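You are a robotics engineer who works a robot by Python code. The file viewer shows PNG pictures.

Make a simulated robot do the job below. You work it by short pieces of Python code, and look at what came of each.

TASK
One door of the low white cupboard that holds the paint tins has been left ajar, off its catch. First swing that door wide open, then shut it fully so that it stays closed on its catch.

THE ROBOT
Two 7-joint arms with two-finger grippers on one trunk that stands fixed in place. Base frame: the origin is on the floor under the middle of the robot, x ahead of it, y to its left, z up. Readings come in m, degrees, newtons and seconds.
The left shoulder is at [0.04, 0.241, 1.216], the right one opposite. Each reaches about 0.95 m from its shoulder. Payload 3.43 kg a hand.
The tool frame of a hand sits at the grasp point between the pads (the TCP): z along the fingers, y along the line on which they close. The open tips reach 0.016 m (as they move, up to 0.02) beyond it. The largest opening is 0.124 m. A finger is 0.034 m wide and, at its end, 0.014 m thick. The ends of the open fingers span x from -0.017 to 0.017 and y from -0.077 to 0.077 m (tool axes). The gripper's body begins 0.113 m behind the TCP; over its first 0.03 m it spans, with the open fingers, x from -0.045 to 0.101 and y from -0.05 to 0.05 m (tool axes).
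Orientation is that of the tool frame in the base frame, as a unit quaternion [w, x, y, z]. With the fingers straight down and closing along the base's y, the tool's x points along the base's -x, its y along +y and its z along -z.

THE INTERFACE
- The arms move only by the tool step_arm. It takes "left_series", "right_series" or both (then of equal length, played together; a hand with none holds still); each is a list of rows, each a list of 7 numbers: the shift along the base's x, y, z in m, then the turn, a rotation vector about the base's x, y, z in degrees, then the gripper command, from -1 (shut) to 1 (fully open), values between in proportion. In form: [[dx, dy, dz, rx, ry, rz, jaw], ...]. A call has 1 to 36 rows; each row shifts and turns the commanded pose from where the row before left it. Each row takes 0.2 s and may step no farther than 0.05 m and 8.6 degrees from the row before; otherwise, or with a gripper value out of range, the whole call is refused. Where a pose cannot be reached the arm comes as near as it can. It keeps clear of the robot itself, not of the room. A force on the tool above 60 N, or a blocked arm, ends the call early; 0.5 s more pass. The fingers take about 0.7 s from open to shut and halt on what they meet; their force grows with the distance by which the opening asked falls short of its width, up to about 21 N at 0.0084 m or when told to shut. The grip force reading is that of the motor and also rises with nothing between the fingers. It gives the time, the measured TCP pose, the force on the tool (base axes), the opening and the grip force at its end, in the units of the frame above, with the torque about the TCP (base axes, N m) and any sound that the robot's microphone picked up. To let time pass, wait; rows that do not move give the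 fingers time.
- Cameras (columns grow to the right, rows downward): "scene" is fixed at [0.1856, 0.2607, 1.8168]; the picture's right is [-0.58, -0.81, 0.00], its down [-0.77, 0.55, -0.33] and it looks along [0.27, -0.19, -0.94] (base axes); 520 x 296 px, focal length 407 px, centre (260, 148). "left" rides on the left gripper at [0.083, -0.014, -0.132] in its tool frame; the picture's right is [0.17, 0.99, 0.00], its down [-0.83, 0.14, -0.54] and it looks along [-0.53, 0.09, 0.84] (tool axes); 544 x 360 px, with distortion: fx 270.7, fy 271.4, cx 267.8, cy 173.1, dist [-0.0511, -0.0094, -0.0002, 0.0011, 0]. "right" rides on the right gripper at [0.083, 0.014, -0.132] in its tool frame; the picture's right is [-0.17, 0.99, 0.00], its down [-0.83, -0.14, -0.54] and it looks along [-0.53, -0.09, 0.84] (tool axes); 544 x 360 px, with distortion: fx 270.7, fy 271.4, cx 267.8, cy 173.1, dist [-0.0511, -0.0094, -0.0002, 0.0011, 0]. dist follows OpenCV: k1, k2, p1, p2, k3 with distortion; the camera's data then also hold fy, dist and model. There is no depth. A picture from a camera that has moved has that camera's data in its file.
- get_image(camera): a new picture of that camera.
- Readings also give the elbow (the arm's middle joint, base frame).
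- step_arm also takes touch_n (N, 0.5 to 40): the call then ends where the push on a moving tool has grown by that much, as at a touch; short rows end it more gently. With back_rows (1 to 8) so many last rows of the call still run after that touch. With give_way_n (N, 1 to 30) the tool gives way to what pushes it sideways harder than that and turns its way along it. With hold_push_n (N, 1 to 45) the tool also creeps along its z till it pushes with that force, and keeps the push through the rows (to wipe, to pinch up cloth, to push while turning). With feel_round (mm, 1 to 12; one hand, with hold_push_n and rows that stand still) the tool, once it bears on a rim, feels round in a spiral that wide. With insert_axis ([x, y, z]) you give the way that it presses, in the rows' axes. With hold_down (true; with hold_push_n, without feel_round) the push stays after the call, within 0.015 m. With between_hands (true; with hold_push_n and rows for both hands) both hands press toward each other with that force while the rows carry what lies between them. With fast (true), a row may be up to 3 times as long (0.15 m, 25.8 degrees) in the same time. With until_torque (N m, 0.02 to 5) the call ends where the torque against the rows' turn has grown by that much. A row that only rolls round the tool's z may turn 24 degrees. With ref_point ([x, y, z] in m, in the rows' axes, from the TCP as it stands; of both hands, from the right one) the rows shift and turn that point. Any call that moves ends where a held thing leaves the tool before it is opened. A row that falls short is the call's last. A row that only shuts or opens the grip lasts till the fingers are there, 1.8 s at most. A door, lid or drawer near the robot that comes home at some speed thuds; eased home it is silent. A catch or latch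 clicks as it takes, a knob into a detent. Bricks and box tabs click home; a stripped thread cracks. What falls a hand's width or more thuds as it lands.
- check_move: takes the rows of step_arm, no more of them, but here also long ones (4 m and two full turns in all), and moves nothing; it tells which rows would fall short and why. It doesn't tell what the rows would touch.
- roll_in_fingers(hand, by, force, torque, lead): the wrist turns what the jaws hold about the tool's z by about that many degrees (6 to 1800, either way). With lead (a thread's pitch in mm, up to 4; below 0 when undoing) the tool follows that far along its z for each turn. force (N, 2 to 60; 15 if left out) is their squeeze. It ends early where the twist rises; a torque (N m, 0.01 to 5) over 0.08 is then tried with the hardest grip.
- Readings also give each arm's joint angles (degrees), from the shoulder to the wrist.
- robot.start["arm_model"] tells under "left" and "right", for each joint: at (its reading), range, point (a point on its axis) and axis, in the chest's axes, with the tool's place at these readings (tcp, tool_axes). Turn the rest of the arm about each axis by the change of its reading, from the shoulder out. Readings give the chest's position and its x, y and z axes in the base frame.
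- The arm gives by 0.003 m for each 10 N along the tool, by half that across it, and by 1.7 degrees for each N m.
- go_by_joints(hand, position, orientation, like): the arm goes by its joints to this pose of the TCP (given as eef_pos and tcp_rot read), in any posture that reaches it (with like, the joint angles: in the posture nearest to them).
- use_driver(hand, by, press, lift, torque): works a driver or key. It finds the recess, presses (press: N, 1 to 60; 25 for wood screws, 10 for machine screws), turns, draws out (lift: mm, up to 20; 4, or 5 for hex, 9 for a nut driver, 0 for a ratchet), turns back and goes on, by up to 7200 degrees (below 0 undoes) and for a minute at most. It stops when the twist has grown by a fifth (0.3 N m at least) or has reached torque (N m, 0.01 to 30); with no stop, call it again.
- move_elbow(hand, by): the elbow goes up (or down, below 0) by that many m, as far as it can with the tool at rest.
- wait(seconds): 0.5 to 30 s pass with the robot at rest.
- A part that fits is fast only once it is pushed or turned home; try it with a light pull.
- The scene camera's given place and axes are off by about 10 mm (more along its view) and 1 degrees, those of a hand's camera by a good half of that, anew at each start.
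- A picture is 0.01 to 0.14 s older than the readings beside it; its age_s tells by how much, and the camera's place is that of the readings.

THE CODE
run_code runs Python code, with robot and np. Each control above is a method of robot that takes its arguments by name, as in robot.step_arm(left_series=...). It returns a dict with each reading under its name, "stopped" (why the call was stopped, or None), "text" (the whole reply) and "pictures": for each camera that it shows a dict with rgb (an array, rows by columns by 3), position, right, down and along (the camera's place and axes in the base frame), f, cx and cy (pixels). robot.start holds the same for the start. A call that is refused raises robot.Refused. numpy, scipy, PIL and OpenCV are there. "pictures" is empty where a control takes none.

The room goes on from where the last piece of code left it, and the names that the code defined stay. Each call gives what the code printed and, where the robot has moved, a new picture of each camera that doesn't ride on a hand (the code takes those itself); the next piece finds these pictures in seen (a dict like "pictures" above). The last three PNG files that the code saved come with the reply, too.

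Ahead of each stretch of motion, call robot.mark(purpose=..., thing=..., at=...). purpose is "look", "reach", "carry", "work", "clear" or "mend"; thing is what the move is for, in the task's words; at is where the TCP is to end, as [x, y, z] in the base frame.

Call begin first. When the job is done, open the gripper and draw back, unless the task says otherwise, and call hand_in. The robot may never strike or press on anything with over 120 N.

Request:
begin()

```text
The code runs in /workdir/runs/start0.
clock: 0.0
left_eef_pos: [0.5385, 0.2859, 0.9104]
left_tcp_rot: [-0.001, -0.001, 1.0, 0.0]
left_contact_force: [-0.1, -0.1, -0.7]
left_moment: [0.02, 0.01, 0.03]
left_opening: 0.124
left_grip_force: 0.0
left_joint angles: [61.6, 47.5, -59.7, 98.4, 116.6, -125.5, 88.4]
left_elbow: [0.2822, 0.4939, 1.1]
right_eef_pos: [0.5866, -0.2968, 0.8511]
right_tcp_rot: [-0.001, 0.0, 1.0, 0.0]
right_contact_force: [0.2, 0.6, -0.4]
right_moment: [-0.01, 0.01, -0.01]
right_opening: 0.1238
right_grip_force: 0.1
right_joint angles: [63.6, 43.1, -67.7, 83.5, 106.9, -111.2, 72.6]
right_elbow: [0.3012, -0.4735, 1.0977]
chest position: [-0.0006, -0.0003, 1.2152]
chest axes: [[1.0, 0.0, 0.0], [0.0, 1.0, 0.0], [0.0, 0.0, 1.0]]
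at 0 s; pictures: scene
```

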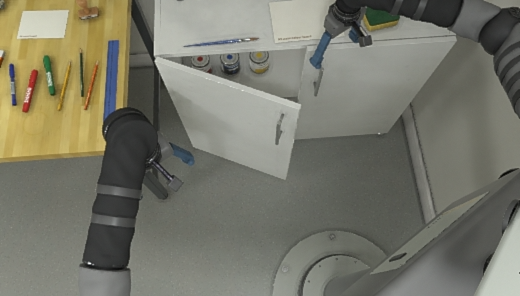

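```python
import numpy as np, cv2
from PIL import Image
print(robot.start.keys())
print(robot.start['arm_model'])
P={}
for c in ['scene','left','right']:
    r=robot.get_image(camera=c)
    p=r['pictures'][c]; P[c]=p
    print(c,{k:v for k,v in p.items() if k!='rgb'})
    im=Image.fromarray(p['rgb']); s=3 if c=='scene' else 2
    im.resize((im.width*s,im.height*s),Image.LANCZOS).save(c+'0.png')
```

```text
dict_keys(['stopped', 'text', 'clock', 'left_eef_pos', 'left_tcp_rot', 'left_contact_force', 'left_moment', 'left_opening', 'left_grip_force', 'left_joint angles', 'left_elbow', 'right_eef_pos', 'right_tcp_rot', 'right_contact_force', 'right_moment', 'right_opening', 'right_grip_force', 'right_joint angles', 'right_elbow', 'chest position', 'chest axes', 'pictures', 'arm_model'])
{'left': {'at': [61.6, 47.52, -59.73, 98.4, 116.57, -125.53, 88.4], 'range': [[-66.0, 170.0], [-23.0, 147.0], [-147.0, 147.0], [2.0, 144.0], [-164.0, 164.0], [-164.0, 164.0], [-172.0, 172.0]], 'point': [[0.04, 0.1683, 0.0], [0.04, 0.2412, 0.0], [0.1053, 0.3223, -0.0353], [0.2826, 0.4932, -0.1133], [0.3796, 0.4404, -0.1028], [0.539, 0.2855, -0.0607], [0.5391, 0.2854, -0.1157]], 'axis': [[0.0, -1.0, 0.0], [0.4756, 0.0, 0.8797], [-0.5941, -0.7375, 0.3212], [-0.0838, -0.3404, -0.9365], [-0.7047, 0.6848, -0.1859], [-0.8657, -0.0247, 0.5], [-0.0003, 0.0002, 1.0]], 'slides': [False, False, False, False, False, False, False], 'tcp': [0.5391, 0.2854, -0.3057], 'tool_axes': [[-1.0, -0.0007, -0.0003], [-0.0007, 1.0, -0.0002], [0.0003, -0.0002, -1.0]]}, 'right': {'at': [63.56, 43.14, -67.7, 83.54, 106.91, -111.21, 72.61], 'range': [[-66.0, 170.0], [-23.0, 147.0], [-147.0, 147.0], [2.0, 144.0], [-164.0, 164.0], [-164.0, 164.0], [-172.0, 172.0]], 'point': [[0.04, -0.1684, 0.0], [0.04, -0.2413, 0.0], [0.1118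, -0.3164, -0.0357], [0.3023, -0.4706, -0.1172], [0.4056, -0.431, -0.1252], [0.5876, -0.2966, -0.1204], [0.5876, -0.2966, -0.1754]], 'axis': [[0.0, -1.0, 0.0], [-0.4453, 0.0, -0.8954], [0.6534, -0.6838, -0.3249], [0.1797, -0.2769, 0.944], [0.8042, 0.5939, 0.0212], [0.8263, -0.259, -0.5001], [0.0001, 0.0001, -1.0]], 'slides': [False, False, False, False, False, False, False], 'tcp': [0.5876, -0.2966, -0.3654], 'tool_axes': [[-1.0, 0.0001, -0.0001], [0.0001, 1.0, 0.0001], [0.0001, 0.0001, -1.0]]}}
scene {'position': array([0.1856, 0.2607, 1.8168]), 'right': array([-0.5824, -0.8129,  0.    ]), 'down': array([-0.7665,  0.5491, -0.333 ]), 'along': array([ 0.2707, -0.1939, -0.9429]), 'f': 406.6, 'cx': 260.0, 'cy': 148.0, 'age_s': 0.034}
left {'position': array([0.4564, 0.2712, 1.0418]), 'right': array([-0.1653,  0.9863, -0.001 ]), 'down': array([0.83  , 0.1397, 0.54  ]), 'along': array([ 0.5327,  0.0884, -0.8416]), 'f': 270.7, 'cx': 267.8, 'cy': 173.1, 'fy': 271.4, 'dist': array([-0.0511, -0.0094, -0.0002,  0.0011,  0.    ]), 'model': 'radial', 'age_s': 0.046}
right {'position': array([ 0.5057, -0.2819,  0.9822]), 'right': array([1.667e-01, 9.860e-01, 9.000e-04]), 'down': array([ 0.8314, -0.1411,  0.5376]), 'along': array([ 0.5301, -0.0889, -0.8432]), 'f': 270.7, 'cx': 267.8, 'cy': 173.1, 'fy': 271.4, 'dist': array([-0.0511, -0.0094, -0.0002,  0.0011,  0.    ]), 'model': 'radial', 'age_s': 0.03}
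at 0 s; pictures: scene0.png, left0.png, right0.png
```

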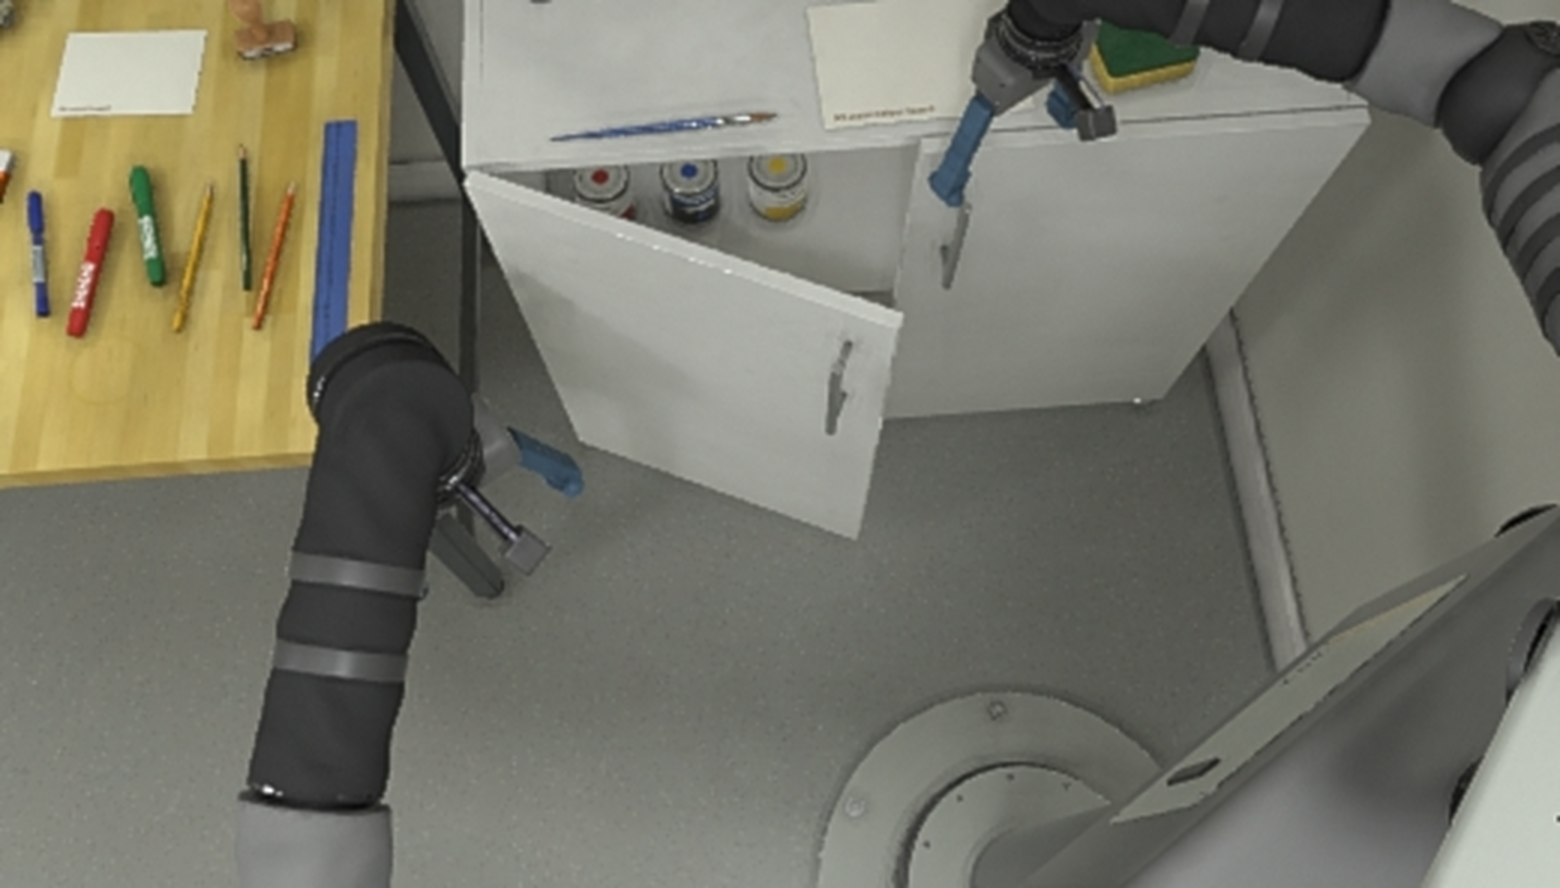

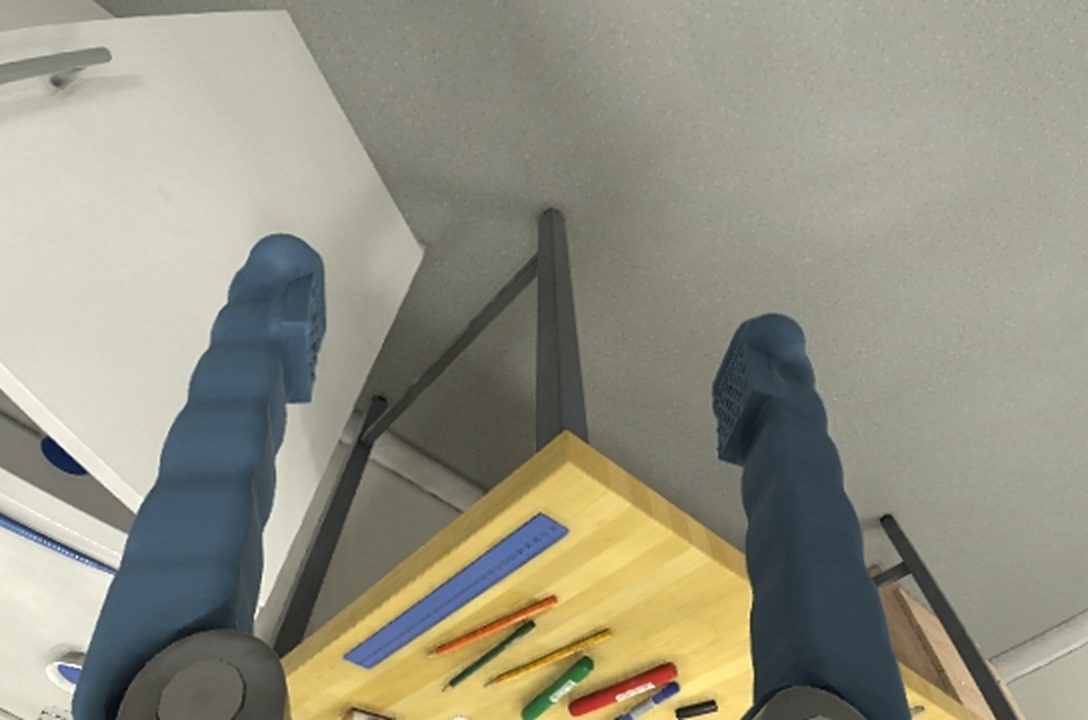

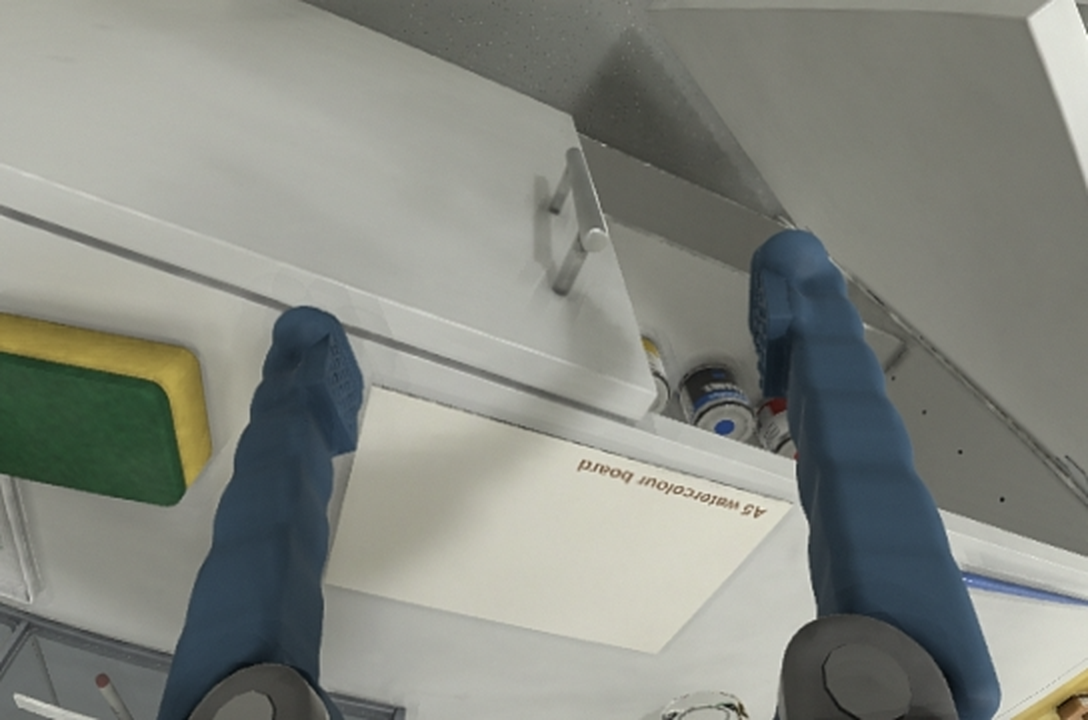

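```python
def ray(p,u,v):
    if 'dist' in p:
        K=np.array([[p['f'],0,p['cx']],[0,p['fy'],p['cy']],[0,0,1]])
        x,y=cv2.undistortPoints(np.array([[[u,v]]],float),K,np.array(p['dist'],float))[0,0]
    else:
        x,y=(u-p['cx'])/p['f'],(v-p['cy'])/p['f']
    d=np.array(p['along'])+x*np.array(p['right'])+y*np.array(p['down'])
    return np.array(p['position']),d/np.linalg.norm(d)
def proj(p,X):
    d=np.array(X,float)-p['position']; z=d@p['along']; x=d@p['right']/z; y=d@p['down']/z
    if 'dist' in p:
        k1,k2,p1,p2,k3=p['dist']; r=x*x+y*y; k=1+k1*r+k2*r*r
        x,y=x*k+2*p1*x*y+p2*(r+2*x*x),y*k+p1*(r+2*y*y)+2*p2*x*y
        return np.array([p['cx']+p['f']*x,p['cy']+p['fy']*y])
    return np.array([p['cx']+p['f']*x,p['cy']+p['f']*y])
def atz(p,u,v,z):
    o,d=ray(p,u,v); return o+d*(z-o[2])/d[2]
def tri(*obs):
    A=np.zeros((3,3));b=np.zeros(3);R=[]
    for p,u,v in obs:
        o,d=ray(p,u,v);M=np.eye(3)-np.outer(d,d);A+=M;b+=M@o;R.append((o,M))
    X=np.linalg.solve(A,b)
    return X.round(4),[round(float(np.linalg.norm(M@(X-o))),4) for o,M in R]
def zoom(p,box,s,name,step=10):
    from PIL import ImageDraw
    x0,y0,x1,y1=box
    im=Image.fromarray(p['rgb']).crop(box).resize(((x1-x0)*s,(y1-y0)*s),Image.BICUBIC)
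    d=ImageDraw.Draw(im)
    for x in range((x0//step+1)*step,x1,step):
        d.line([((x-x0+.5)*s,0),((x-x0+.5)*s,8)],fill='red'); d.text(((x-x0+.5)*s-8,9),str(x),fill='red')
    for y in range((y0//step+1)*step,y1,step):
        d.line([(0,(y-y0+.5)*s),(8,(y-y0+.5)*s)],fill='red'); d.text((10,(y-y0+.5)*s-5),str(y),fill='red')
    im.save(name)
S,L,Rr=P['scene'],P['left'],P['right']
def s3(u,v): return (S,u/3-.33,v/3-.33)
def l2(u,v): return (L,u/2-.25,v/2-.25)
def r2(u,v): return (Rr,u/2-.25,v/2-.25)
print('bot free',tri(s3(857,538),l2(289,11)))
print('bot hinge',tri(s3(580,441),l2(424,247)))
print('handle bot',tri(s3(833,433),l2(108,55)))
print('top free inner',tri(s3(903,315),r2(1030,20)))
print('right door top corner',tri(s3(921,148),r2(655,392)))
print('right handle bot',tri(s3(948,286),r2(573,152)))
print('board corner',tri(s3(825,128),r2(793,503)))
print('ruler',tri(s3(325,122),l2(365,668)),tri(s3(355,121),l2(345,657)))
print('leg foot',tri(s3(492,592),l2(551,213)))
zoom(S,(140,30,340,190),7,'a.png')
zoom(L,(0,0,230,150),6,'b.png')
zoom(Rr,(250,0,544,230),5,'c.png')
```

```text
bot free (array([ 0.5136, -0.1132,  0.0552]), [0.0091, 0.0091])
bot hinge (array([0.7675, 0.1637, 0.3335]), [0.0005, 0.0005])
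handle bot (array([ 0.5236, -0.0456,  0.5962]), [0.0087, 0.0087])
top free inner (array([ 0.5255, -0.119 ,  0.7834]), [0.0047, 0.0047])
right door top corner (array([ 0.6618, -0.2503,  0.7782]), [0.0057, 0.0057])
right handle bot (array([ 0.6016, -0.2706,  0.5472]), [0.0053, 0.0053])
board corner (array([ 0.7313, -0.1839,  0.7916]), [0.0088, 0.0088])
ruler (array([1.0225, 0.2063, 0.7783]), [0.0116, 0.0116]) (array([1.0078, 0.1842, 0.7766]), [0.0089, 0.0089])
leg foot (array([ 0.8944,  0.3939, -0.3324]), [0.0187, 0.0187])
at 0 s; pictures: a.png, b.png, c.png
```

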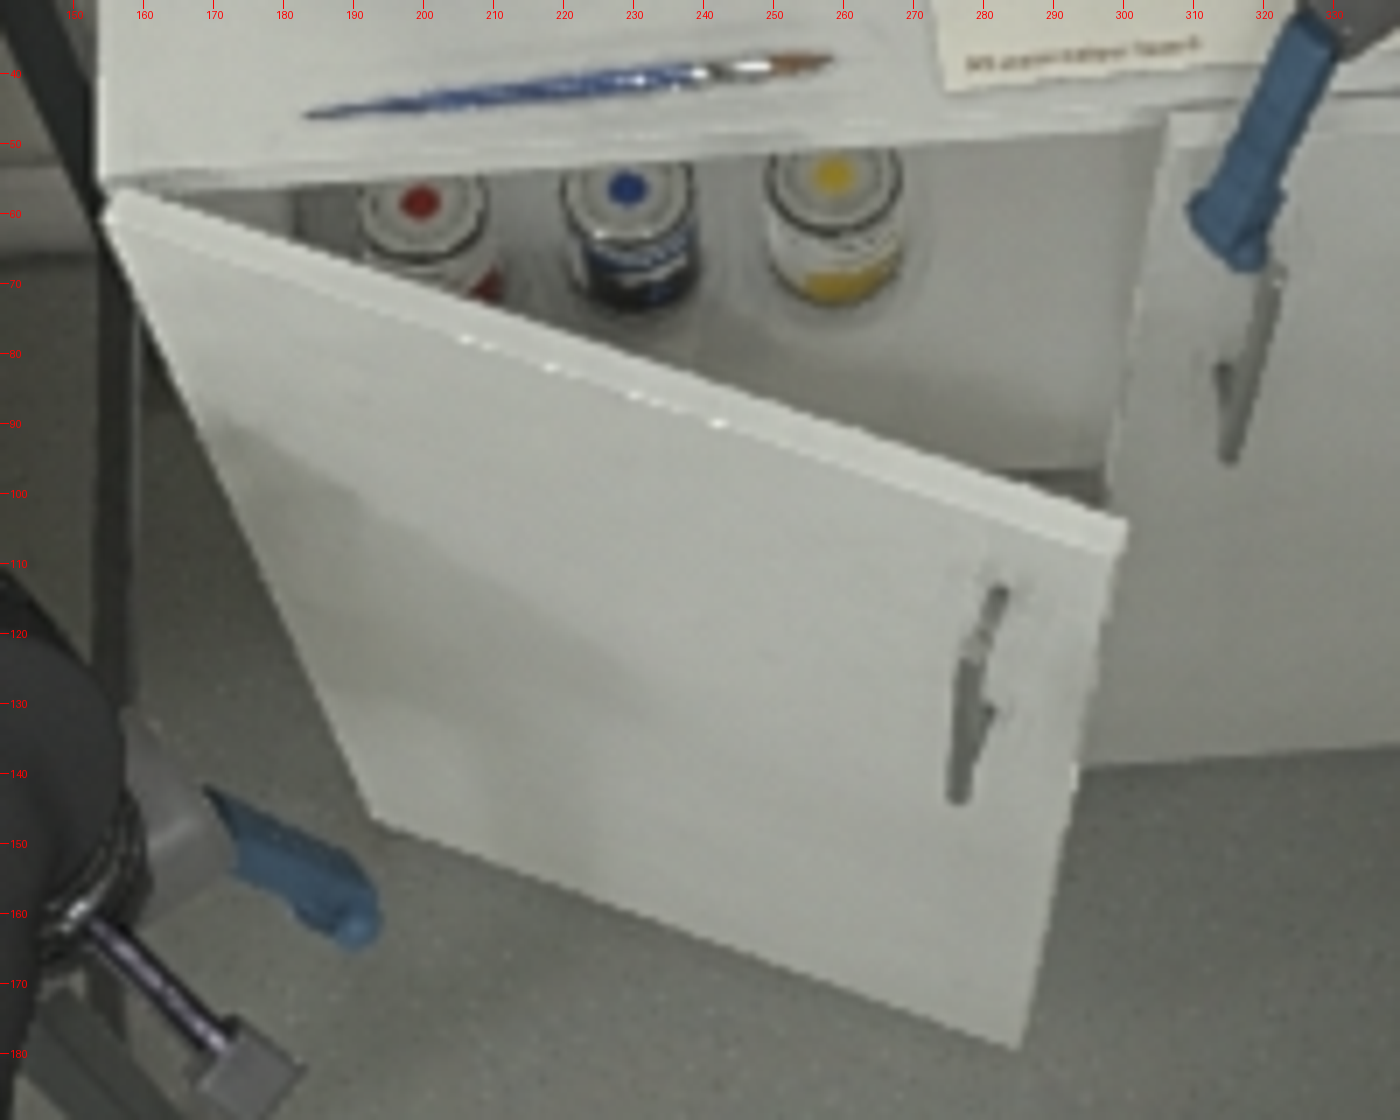

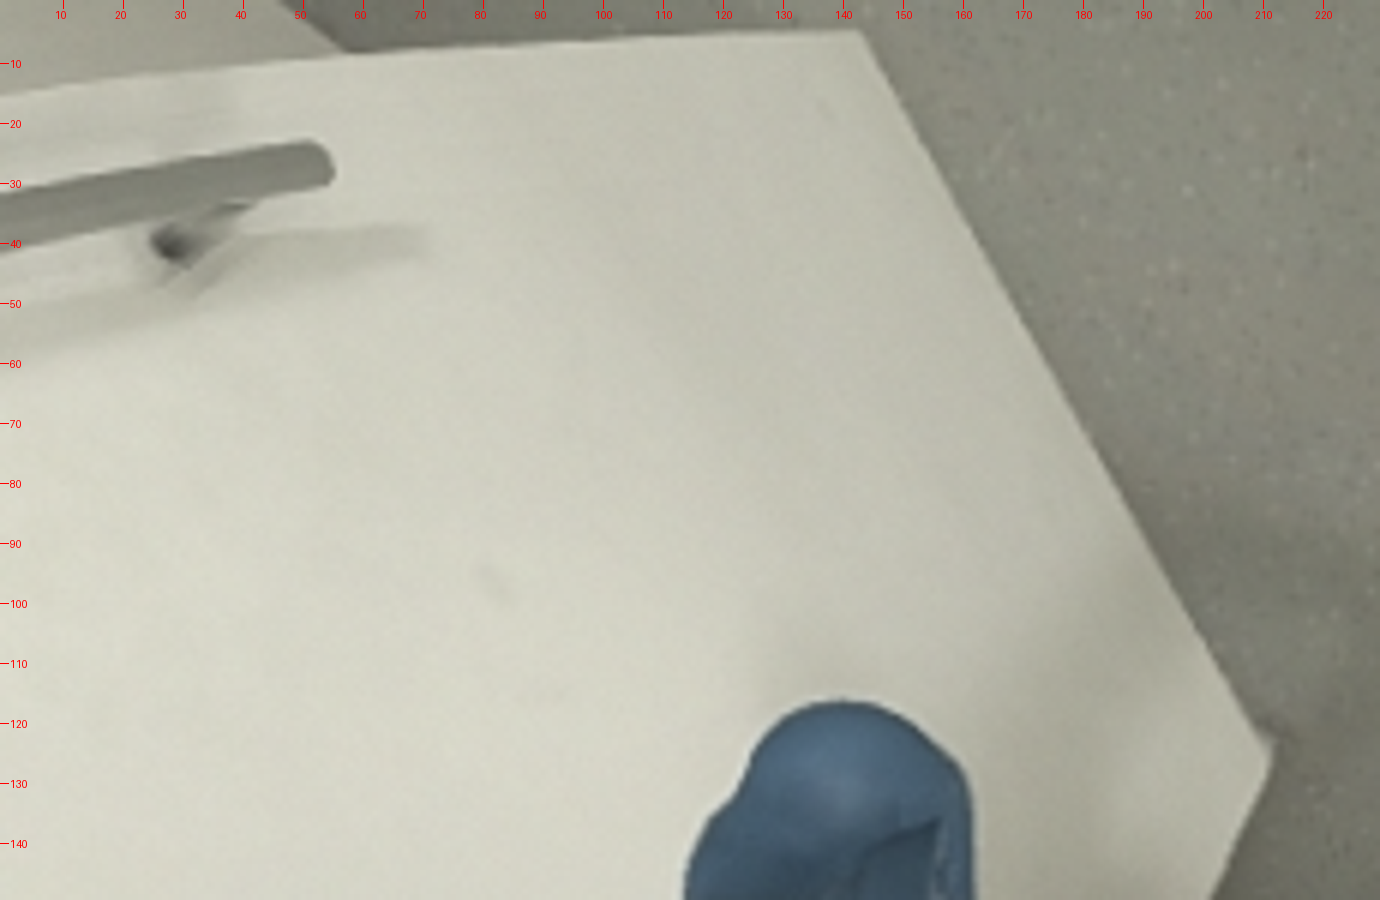

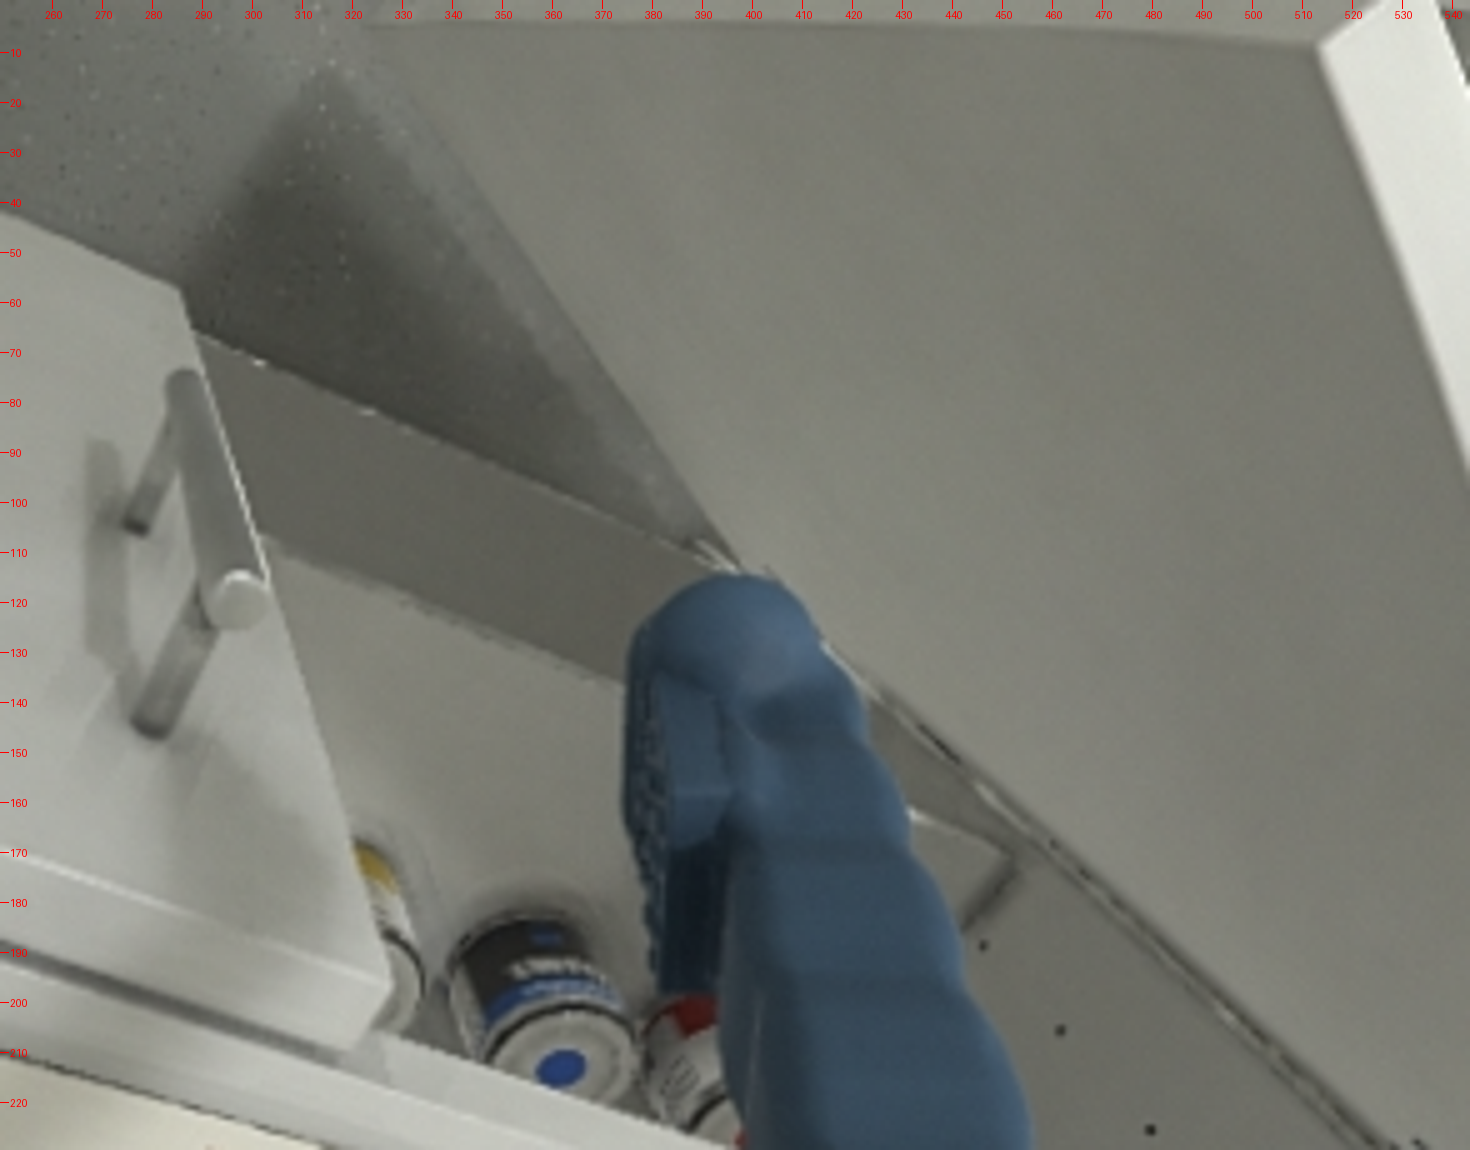

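```python
from scipy.optimize import least_squares
from scipy.spatial.transform import Rotation as Rot
def adj(p,e,tool=None):
    q=dict(p); Rm=Rot.from_rotvec(e[3:6]).as_matrix()
    q['position']=p['position']+e[:3]
    for k in ['right','down','along']: q[k]=Rm@p[k]
    return q
names=['hx','hy','yaw','W','zt','zb','ang','th','hs','hd','hzt','hzb','pz','gap']
x0=[0.85,0.08,np.radians(-125),0.39,0.78,0.08,np.radians(-22),0.018,0.04,0.035,0.7,0.56,0.02,0.003]
def model(x):
    hx,hy,yaw,W,zt,zb,ang,th,hs,hd,hzt,hzb,pz,gap=x[:14]
    H=np.array([hx,hy,0]); Z=np.array([0,0,1.])
    def fr(a):
        u=np.array([np.cos(a),np.sin(a),0]); n=np.array([np.sin(a),-np.cos(a),0]); return u,n
    u,n=fr(yaw+ang); u0,n0=fr(yaw)
    # H: outer hinge-side corner of the left door
    Lp=lambda s,d,z:H+u*s+n*d+Z*z
    Rp=lambda s,d,z:H+u0*(W+gap+s)+n0*d+Z*z
    return dict(Ltof=Lp(W,0,zt),Ltif=Lp(W,-th,zt),Ltoh=Lp(0,0,zt),Ltih=Lp(0,-th,zt),Lbof=Lp(W,0,zb),Lbif=Lp(W,-th,zb),Lboh=Lp(0,0,zb),
      Lht=Lp(W-hs,hd,hzt),Lhb=Lp(W-hs,hd,hzb),Lpt=Lp(W-hs,0,hzt-pz),Lpb=Lp(W-hs,0,hzb+pz),
      Rtof=Rp(0,0,zt),Rtif=Rp(0,-th,zt),Rbof=Rp(0,0,zb),Rtoh=Rp(W,0,zt),Rboh=Rp(W,0,zb),
      Rht=Rp(hs,hd,hzt),Rhb=Rp(hs,hd,hzb),Rpt=Rp(hs,0,hzt-pz),Rpb=Rp(hs,0,hzb+pz))
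obs={'scene':dict(Ltof=(298.6,108.6),Ltif=(300.3,103.8),Ltoh=(154.5,61),Ltih=(157,56.5),Lbof=(285,179),Lboh=(192.5,146.5),Lht=(278.3,122.5),Lhb=(276,143.5),Lpt=(282,114.3),Lpb=(280.7,131),Rtof=(306,49.5),Rtif=(306.5,45.5),Rtoh=(455.5,40.5),Rboh=(387,133),Rht=(321.5,68.5),Rhb=(315,95),Rpb=(314.3,82.5)),
'left':dict(Lbof=(143,4.5),Lboh=(212,124),Lhb=(54,26.5),Lpb=(28,40)),
'right':dict(Ltif=(513.5,8.5),Lbif=(323,4.5),Rtof=(327.5,197),Rtif=(319,210),Rbof=(285.5,57.5),Rht=(297.5,119.5),Rhb=(286,75.5),Rpt=(280,144),Rpb=(276.5,105))}
free=[{'scene':s3(825,128)[1:],'right':r2(793,503)[1:]},{'scene':s3(325,122)[1:],'left':l2(365,668)[1:]},{'scene':s3(355,121)[1:],'left':l2(345,657)[1:]},{'scene':(229,56.5),'right':(361.5,213)},{'scene':s3(553,139)[1:],},]
free=free[:4]
f0=[0.73,-0.18,0.79,1.02,0.2,0.78,1.0,0.18,0.78,0.8,-0.1,0.55]
def res(x,verbose=False):
    M=model(x); r=[]
    for i,c in enumerate(['scene','left','right']):
        e=x[14+6*i:20+6*i]; q=adj(P[c],e)
        for k,uv in obs[c].items():
            d=proj(q,M[k])-uv; r+=list(d/0.7)
            if verbose: print(c,k,d.round(1))
        for j,f in enumerate(free):
            if c in f:
                d=proj(q,x[32+3*j:35+3*j])-f[c]; r+=list(d/0.7)
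                if verbose: print(c,'free',j,d.round(1))
        sp,sr=(0.008,np.radians(.7)) if c=='scene' else (0.004,np.radians(.45))
        r+=list(e[:3]/sp)+list(e[3:]/sr)
    r.append((x[13]-0.003)/0.002)
    return np.array(r)
sol=least_squares(res,np.r_[x0,np.zeros(18),f0],loss='soft_l1')
X=sol.x; res(X,True)
sd=np.sqrt(np.diag(np.linalg.inv(sol.jac.T@sol.jac)))
for n,v,s in zip(names,X,sd): print(n,round(np.degrees(v),2) if n in('yaw','ang') else round(v,4),round(s,4))
print(X[14:32].reshape(3,6).round(4)); print(X[32:].reshape(-1,3).round(3))
for k,v in model(X).items(): print(k,v.round(4))
```

```text
scene Ltof [-0.2  0.3]
scene Ltif [-0.   0.2]
scene Ltoh [-0.1 -0.4]
scene Ltih [-0.2 -0.3]
scene Lbof [-0.2  0.4]
scene Lboh [1.  0.1]
scene Lht [ 0.  -0.2]
scene Lhb [0.3 0.2]
scene Lpt [ 0.5 -0.1]
scene Lpb [-0.1 -0.3]
scene Rtof [1.  0.7]
scene Rtif [-0.1  0.1]
scene Rtoh [ 0.2 -0.4]
scene Rboh [-0.8 -0.5]
scene Rht [-0.1  0.1]
scene Rhb [-0.6  0.4]
scene Rpb [-0.4 -0.5]
scene free 0 [-0.   0.3]
scene free 1 [ 0.8 -0.2]
scene free 2 [-0.3  0.1]
scene free 3 [0.  0.1]
left Lbof [-0.2 -0.4]
left Lboh [-0.2  0.9]
left Lhb [ 0.  -0.3]
left Lpb [0.1 0.1]
left free 1 [0.4 0.1]
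left free 2 [-0.2 -0.1]
right Ltif [0.1 0.1]
right Lbif [-0.5 -0. ]
right Rtof [ 0.4 -0.4]
right Rtif [ 0.2 -0. ]
right Rbof [ 0.2 -0.4]
right Rht [-0.4 -0.1]
right Rhb [0.7 0.3]
right Rpt [-0.9  0.1]
right Rpb [-0.   0.1]
right free 0 [-0.   0.1]
right free 3 [-0.  0.]
hx 0.8881 0.0052
hy 0.1212 0.0044
yaw -121.92 0.0068
W 0.4405 0.004
zt 0.7972 0.004
zb 0.0819 0.0118
ang -25.04 0.0027
th 0.0159 0.0009
hs 0.0434 0.0008
hd 0.0385 0.0008
hzt 0.753 0.0045
hzb 0.5808 0.0056
pz 0.0231 0.0015
gap 0.0042 0.0013
[[-0.0007 -0.0088 -0.0024 -0.0036 -0.013  -0.0117]
 [-0.0009  0.0023  0.0009 -0.0074 -0.0023  0.0006]
 [ 0.0011 -0.0005 -0.0003 -0.0057  0.007  -0.0007]]
[[ 0.728 -0.194  0.802]
 [ 1.057  0.191  0.763]
 [ 1.043  0.169  0.76 ]
 [ 0.93  -0.145  0.521]]
Ltof [ 0.5188 -0.119   0.7972]
Ltif [ 0.5275 -0.1323  0.7972]
Ltoh [0.8881 0.1212 0.7972]
Ltih [0.8967 0.1079 0.7972]
Lbof [ 0.5188 -0.119   0.0819]
Lbif [ 0.5275 -0.1323  0.0819]
Lboh [0.8881 0.1212 0.0819]
Lht [ 0.5342 -0.0631  0.753 ]
Lhb [ 0.5342 -0.0631  0.5808]
Lpt [ 0.5552 -0.0954  0.7299]
Lpb [ 0.5552 -0.0954  0.604 ]
Rtof [ 0.653  -0.2563  0.7972]
Rtif [ 0.6664 -0.2646  0.7972]
Rbof [ 0.653  -0.2563  0.0819]
Rtoh [ 0.4201 -0.6301  0.7972]
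Rboh [ 0.4201 -0.6301  0.0819]
Rht [ 0.5974 -0.2727  0.753 ]
Rhb [ 0.5974 -0.2727  0.5808]
Rpt [ 0.63   -0.2931  0.7299]
Rpb [ 0.63   -0.2931  0.604 ]
at 0 s; pictures: none, as the robot has not moved
```

```python
Sa,La,Ra=[adj(P[c],X[14+6*i:20+6*i]) for i,c in enumerate(['scene','left','right'])]
H=np.array([X[0],X[1],0]); yaw0=X[2]
u0=np.array([np.cos(yaw0),np.sin(yaw0),0]); n0=np.array([np.sin(yaw0),-np.cos(yaw0),0])
def cup(p): d=p-H; return np.round([d@u0,d@n0,p[2]],3)
for nm,p in [('corner L',atz(La,283.5,216,0.76)),('side L',atz(La,142,329,0.76)),('front L',atz(La,372,277,0.76)),('side S',atz(Sa,131,2,0.76)),('side S',atz(Sa,127.5,105,0.76)),('front S',atz(Sa,103,152,0.76)),('front S',atz(Sa,1,159,0.76)),('legL',atz(La,275.5,106,0)),('legS',atz(Sa,163,197,0))]:
    print(nm,p.round(3),cup(p))
AM=robot.start['arm_model']; chest=np.array(robot.start['chest position'])
def fk(hand,q,pts=False):
    m=AM[hand]; Rm=np.eye(3); t=np.zeros(3); out=[]
    for i in range(7):
        a=np.array(m['axis'][i]);a=a/np.linalg.norm(a); p=np.array(m['point'][i])
        out.append(Rm@p+t+chest)
        Ri=Rot.from_rotvec(a*np.radians(q[i]-m['at'][i])).as_matrix()
        t=Rm@(p-Ri@p)+t; Rm=Rm@Ri
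    pos=Rm@np.array(m['tcp'])+t+chest; Rt=Rm@np.array(m['tool_axes']).T
    return (pos,Rt,np.array(out)) if pts else (pos,Rt)
q0=np.array(AM['left']['at'])
for e in [2,10,20,30,40,50,60,98]:
    q=q0.copy();q[3]=e; o=fk('left',q,True)[2]; print(e,np.linalg.norm(o[5]-o[1]).round(3))
zoom(L,(180,80,400,300),5,'b.png')
```

```text
corner L [0.701 0.334 0.76 ] [-0.082  0.272  0.76 ]
side L [1.064 0.105 0.76 ] [-0.079 -0.158  0.76 ]
front L [0.809 0.507 0.76 ] [-0.286  0.271  0.76 ]
side S [1.144 0.064 0.76 ] [-0.087 -0.247  0.76 ]
side S [0.833 0.256 0.76 ] [-0.085  0.118  0.76 ]
front S [0.748 0.382 0.76 ] [-0.147  0.257  0.76 ]
front S [0.896 0.618 0.76 ] [-0.426  0.256  0.76 ]
legL [0.802 0.353 0.   ] [-0.152  0.196  0.   ]
legS [0.798 0.361 0.   ] [-0.156  0.203  0.   ]
2 0.7
10 0.702
20 0.699
30 0.691
40 0.678
50 0.66
60 0.637
98 0.506
at 0 s; pictures: b.png
```

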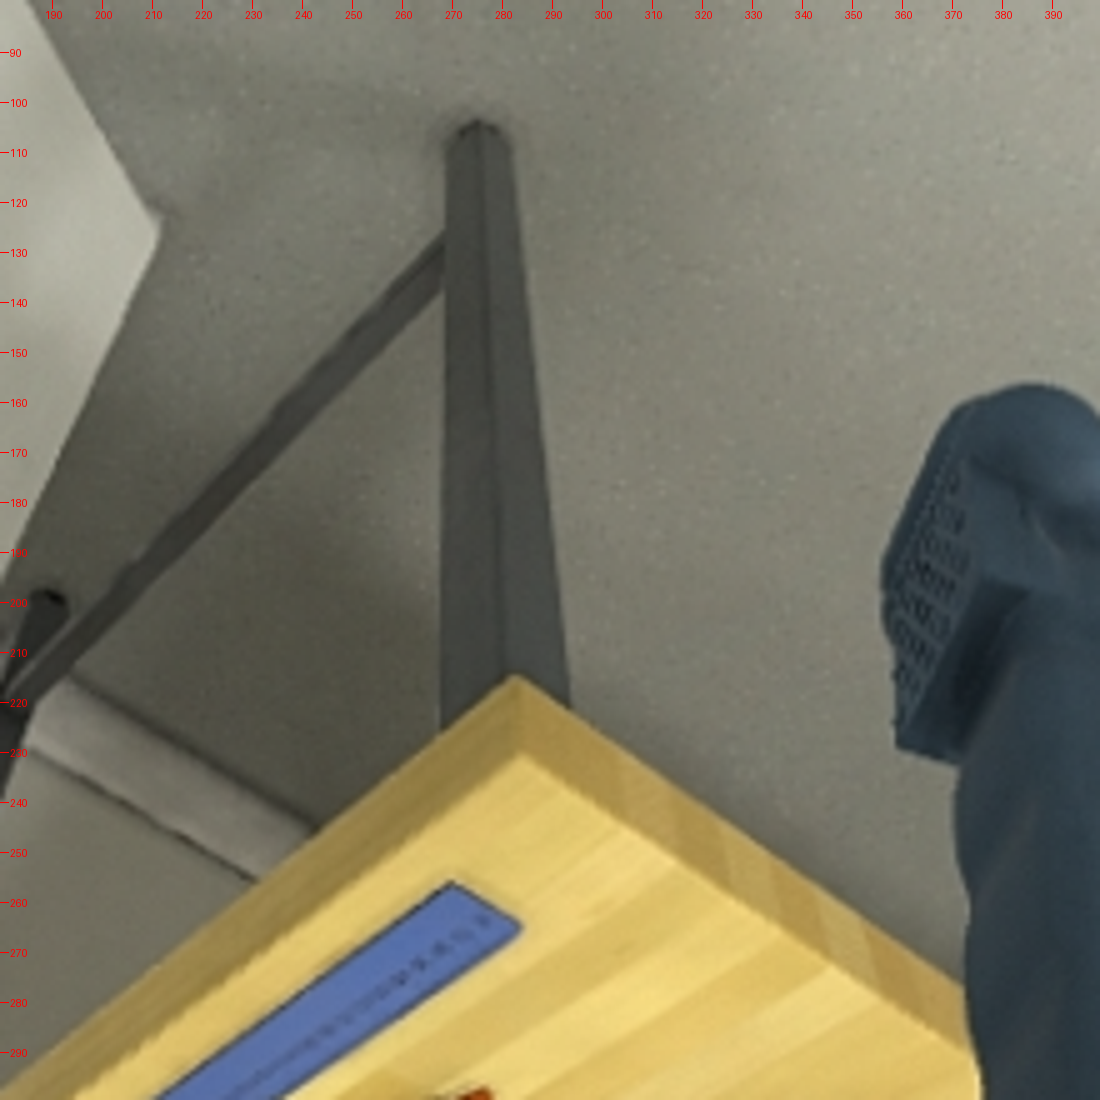

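```python
for uv in [(411,105),(433,212)]:
    p=atz(Sa,*uv,0.08); print('skirting top',p.round(3),cup(p))
for uv in [(401,115),(424,222)]:
    p=atz(Sa,*uv,0.0); print('skirting foot',p.round(3),cup(p))
Z=np.array([0,0,1.])
def quat2R(q): return Rot.from_quat([q[1],q[2],q[3],q[0]])
def door(th):
    a=yaw0-np.radians(th); return np.array([np.cos(a),np.sin(a),0]),np.array([np.sin(a),-np.cos(a),0])
def grip(th,t=30,zg=0.735,psi=0,flip=False,rs=0.3971,rd=0.0385):
    u,n=door(th); p=H+u*rs+n*rd+Z*zg
    n=Rot.from_euler('z',psi,degrees=True).apply(n); t=np.radians(t)
    z=-n*np.sin(t)-Z*np.cos(t); x=n*np.cos(t)-Z*np.sin(t)
    if flip: x=-x
    return p,Rot.from_matrix(np.c_[x,np.cross(z,x),z])
def rows_from(poses,jaw):
    rows=[]
    if np.isscalar(jaw): jaw=[jaw]*(len(poses)-1)
    for (a,A),(b,B),j in zip(poses[:-1],poses[1:],jaw):
        rows.append([float(v) for v in np.r_[b-a,np.degrees((B*A.inv()).as_rotvec()),j]])
    return rows
def pose(r,h): return np.array(r[h+'_eef_pos']),quat2R(r[h+'_tcp_rot'])
st=robot.start
for flip in [False,True]:
    g=grip(25,flip=flip); pre=(g[0]-0.07*g[1].apply([0,0,1]),g[1])
    poses=[pose(st,'left'),pre,g]+[grip(a,flip=flip) for a in [35,45,55,65,75,80,85,88,90,80,70,60,50,40,30,20,10,5,0,-1]]
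    print(flip,robot.check_move(left_series=rows_from(poses,0))['text'])
print(robot.check_move(right_series=[[-0.03,-0.10,0.05,0,0,0,1]]))
```

```text
skirting top [ 0.455 -0.82   0.08 ] [ 1.028 -0.13   0.08 ]
skirting top [ 0.028 -0.543  0.08 ] [1.018 0.379 0.08 ]
skirting foot [ 0.457 -0.793  0.   ] [ 1.004 -0.117  0.   ]
skirting foot [ 0.012 -0.515  0.   ] [1.004 0.407 0.   ]
False every row is in reach
True left hand would fall short: row 1, 2, 18, 19, 20, 21, 22 (row 1: the arm would meet the robot's body; short by 0.052 m and 19.0 degrees; another posture of the arm reaches the last pose)
{'stopped': None, 'text': 'every row is in reach', 'every row is in reach': '', 'pictures': {}}
at 0 s; pictures: scene
```

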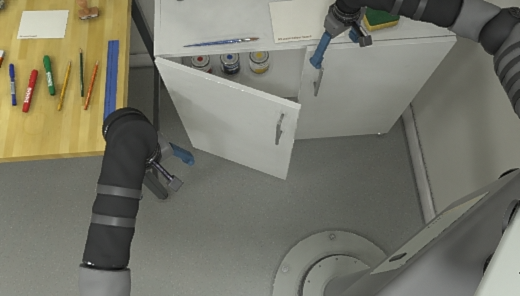

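```python
def ease(n,k=0.25):
    # trapezoid speed profile, n steps, from 0 to 1
    t=(np.arange(n)+.5)/n; v=np.minimum(1,np.minimum(t,1-t)/k); return np.r_[0,np.cumsum(v)/v.sum()]
def line(a,b,n,k=0.25):
    rv=(b[1]*a[1].inv()).as_rotvec()
    return [(a[0]+(b[0]-a[0])*s,Rot.from_rotvec(rv*s)*a[1]) for s in ease(n,k)]
def show(r):
    for k in ['stopped','clock']+[h+'_'+n for h in ['left'] for n in ['eef_pos','tcp_rot','contact_force','moment','opening','grip_force','joint angles','elbow']]: print(k,r.get(k))
def snap(c,name,s=2):
    p=robot.get_image(camera=c)['pictures'][c]
    im=Image.fromarray(p['rgb']); im.resize((im.width*s,im.height*s),Image.LANCZOS).save(name); return p
g=grip(25); pre=(g[0]-0.07*g[1].apply([0,0,1]),g[1])
N=12
lr=rows_from(line(pose(st,'left'),pre,N),list(np.linspace(1,0,N+1)[1:]))
rp=pose(st,'right')
rr=rows_from(line(rp,(rp[0]+[-0.03,-0.10,0.05],rp[1]),N),1)
print(np.abs(np.linalg.norm(np.array(lr)[:,3:6],axis=1)).max(),np.linalg.norm(np.array(lr)[:,:3],axis=1).max())
ck=robot.check_move(left_series=lr,right_series=rr)['text'];print(ck)
if ck=='every row is in reach':
    robot.mark(purpose='reach',thing='handle of the ajar cupboard door',at=[float(v) for v in pre[0]])
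    r=robot.step_arm(left_series=lr,right_series=rr); print(r['text'])
    L1=snap('left','l1.png'); R1=snap('right','r1.png'); S1=snap('scene','s1.png',3)
```

```text
7.100154755552906 0.037849971508570696
every row is in reach
clock: 2.9
left_eef_pos: [0.5162, -0.0348, 0.7937]
left_tcp_rot: [0.228, 0.46, 0.85, -0.121]
left_contact_force: [-0.9, -0.4, -0.7]
left_moment: [0.0, 0.05, 0.0]
left_opening: 0.0615
left_grip_force: 0.2
left_joint angles: [38.8, 20.8, -59.0, 101.6, 67.1, -87.3, 30.3]
left_elbow: [0.2714, 0.3463, 0.9532]
right_eef_pos: [0.5578, -0.3967, 0.9012]
right_tcp_rot: [-0.001, 0.0, 1.0, 0.0]
right_contact_force: [-0.5, -0.6, 0.0]
right_moment: [0.01, -0.01, 0.02]
right_opening: 0.1238
right_grip_force: 0.1
right_joint angles: [65.2, 56.4, -65.0, 88.6, 114.3, -114.5, 66.7]
right_elbow: [0.2506, -0.5343, 1.1334]
left joints allow a turn about the tool's z of: [260.0, -160.0]
right joints allow a turn about the tool's z of: [110.0, -260.0]
chest position: [-0.0006, -0.0004, 1.2152]
chest axes: [[1.0, 0.0, 0.0], [0.0, 1.0, 0.0001], [0.0, -0.0001, 1.0]]
at 3 s; pictures: scene, l1.png, r1.png, s1.png
```

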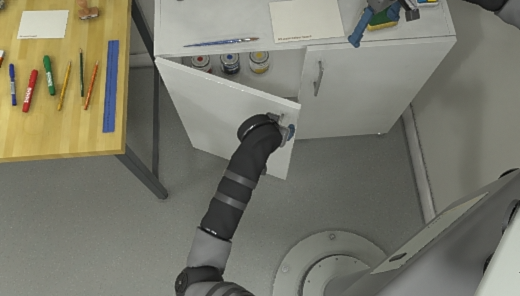

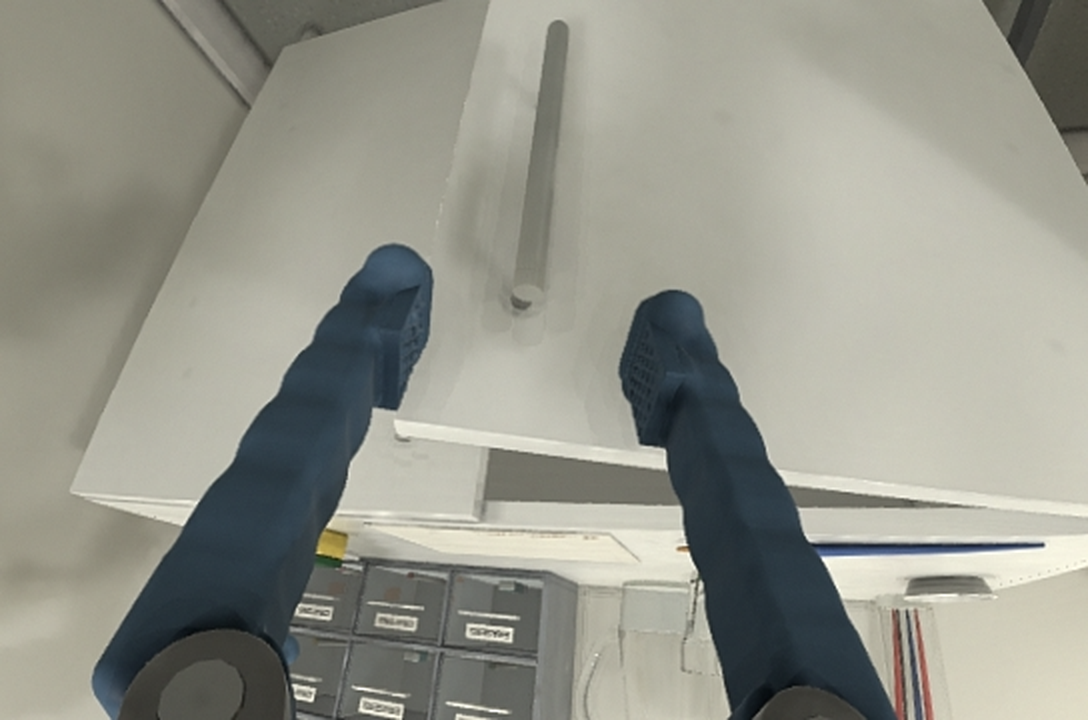

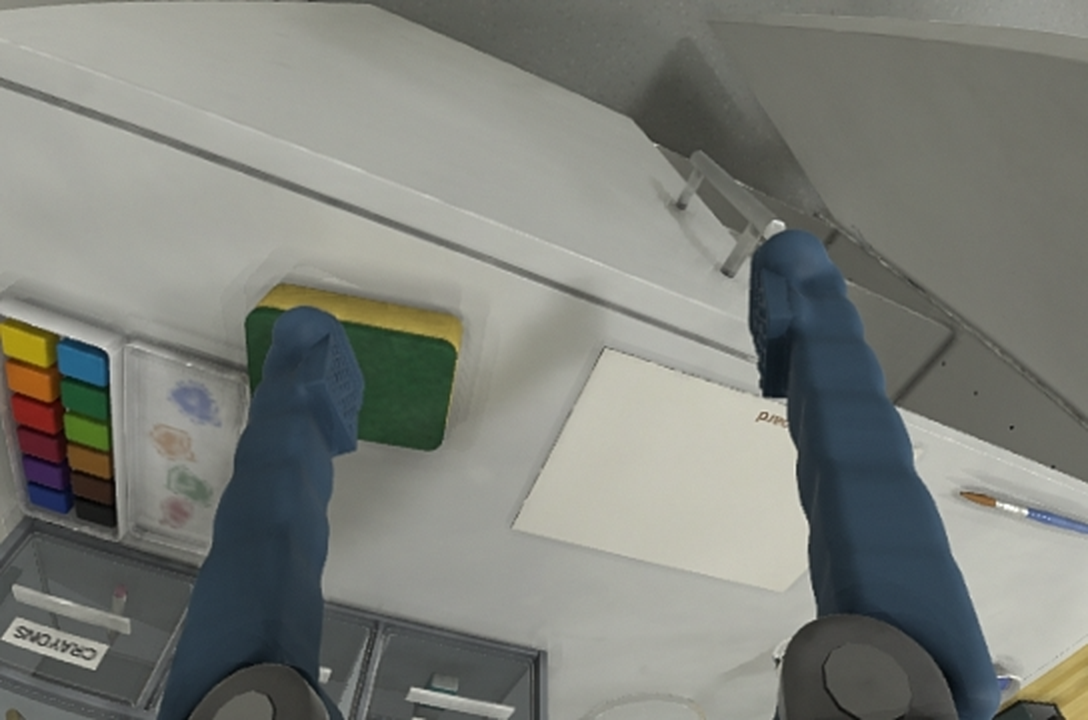

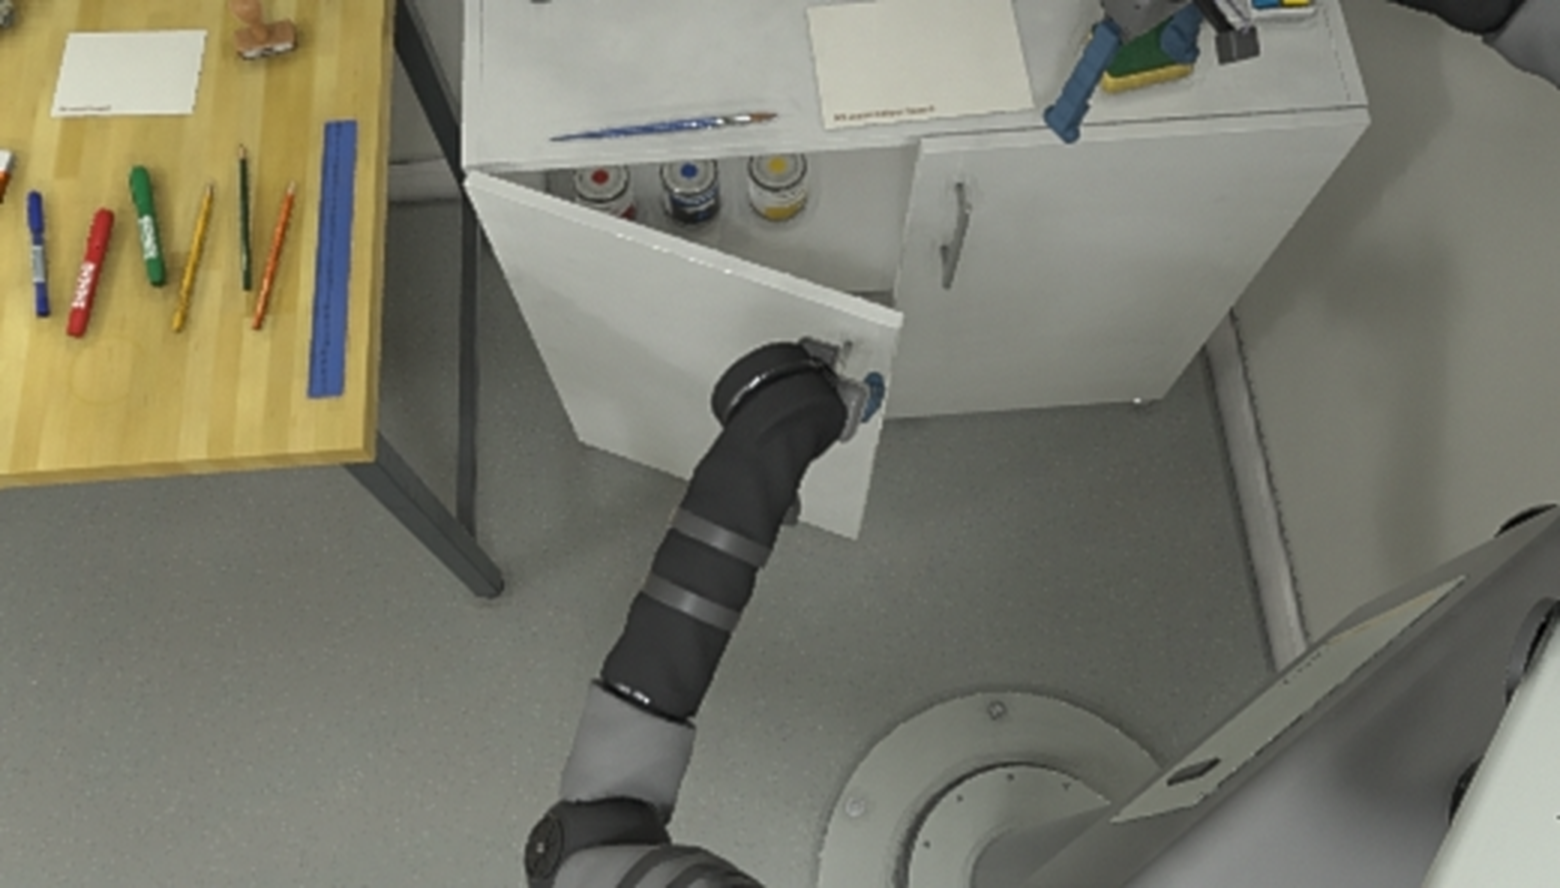

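```python
M=model(X)
for k in ['Lht','Lhb','Lpt','Ltof','Ltif','Rtof','Rtoh','Rboh','Rht']: print(k,proj(L1,M[k]).round(1))
print('tcp',proj(L1,np.array(r['left_eef_pos'])))
zoom(L1,(170,0,370,270),5,'a.png')
zoom(L1,(0,0,200,270),5,'b.png')
zoom(R1,(290,0,544,200),5,'c.png')
r1=r
```

```text
Lht [264.1 144.2]
Lhb [278.1  10.2]
Lpt [260.7 146. ]
Ltof [198.8 209.2]
Ltif [200.3 215.5]
Rtof [236.1 256.5]
Rtoh [ 34.7 246.9]
Rboh [140.7  22. ]
Rht [201.8 218.4]
tcp [266.48429153 171.56035183]
at 3 s; pictures: a.png, b.png, c.png
```

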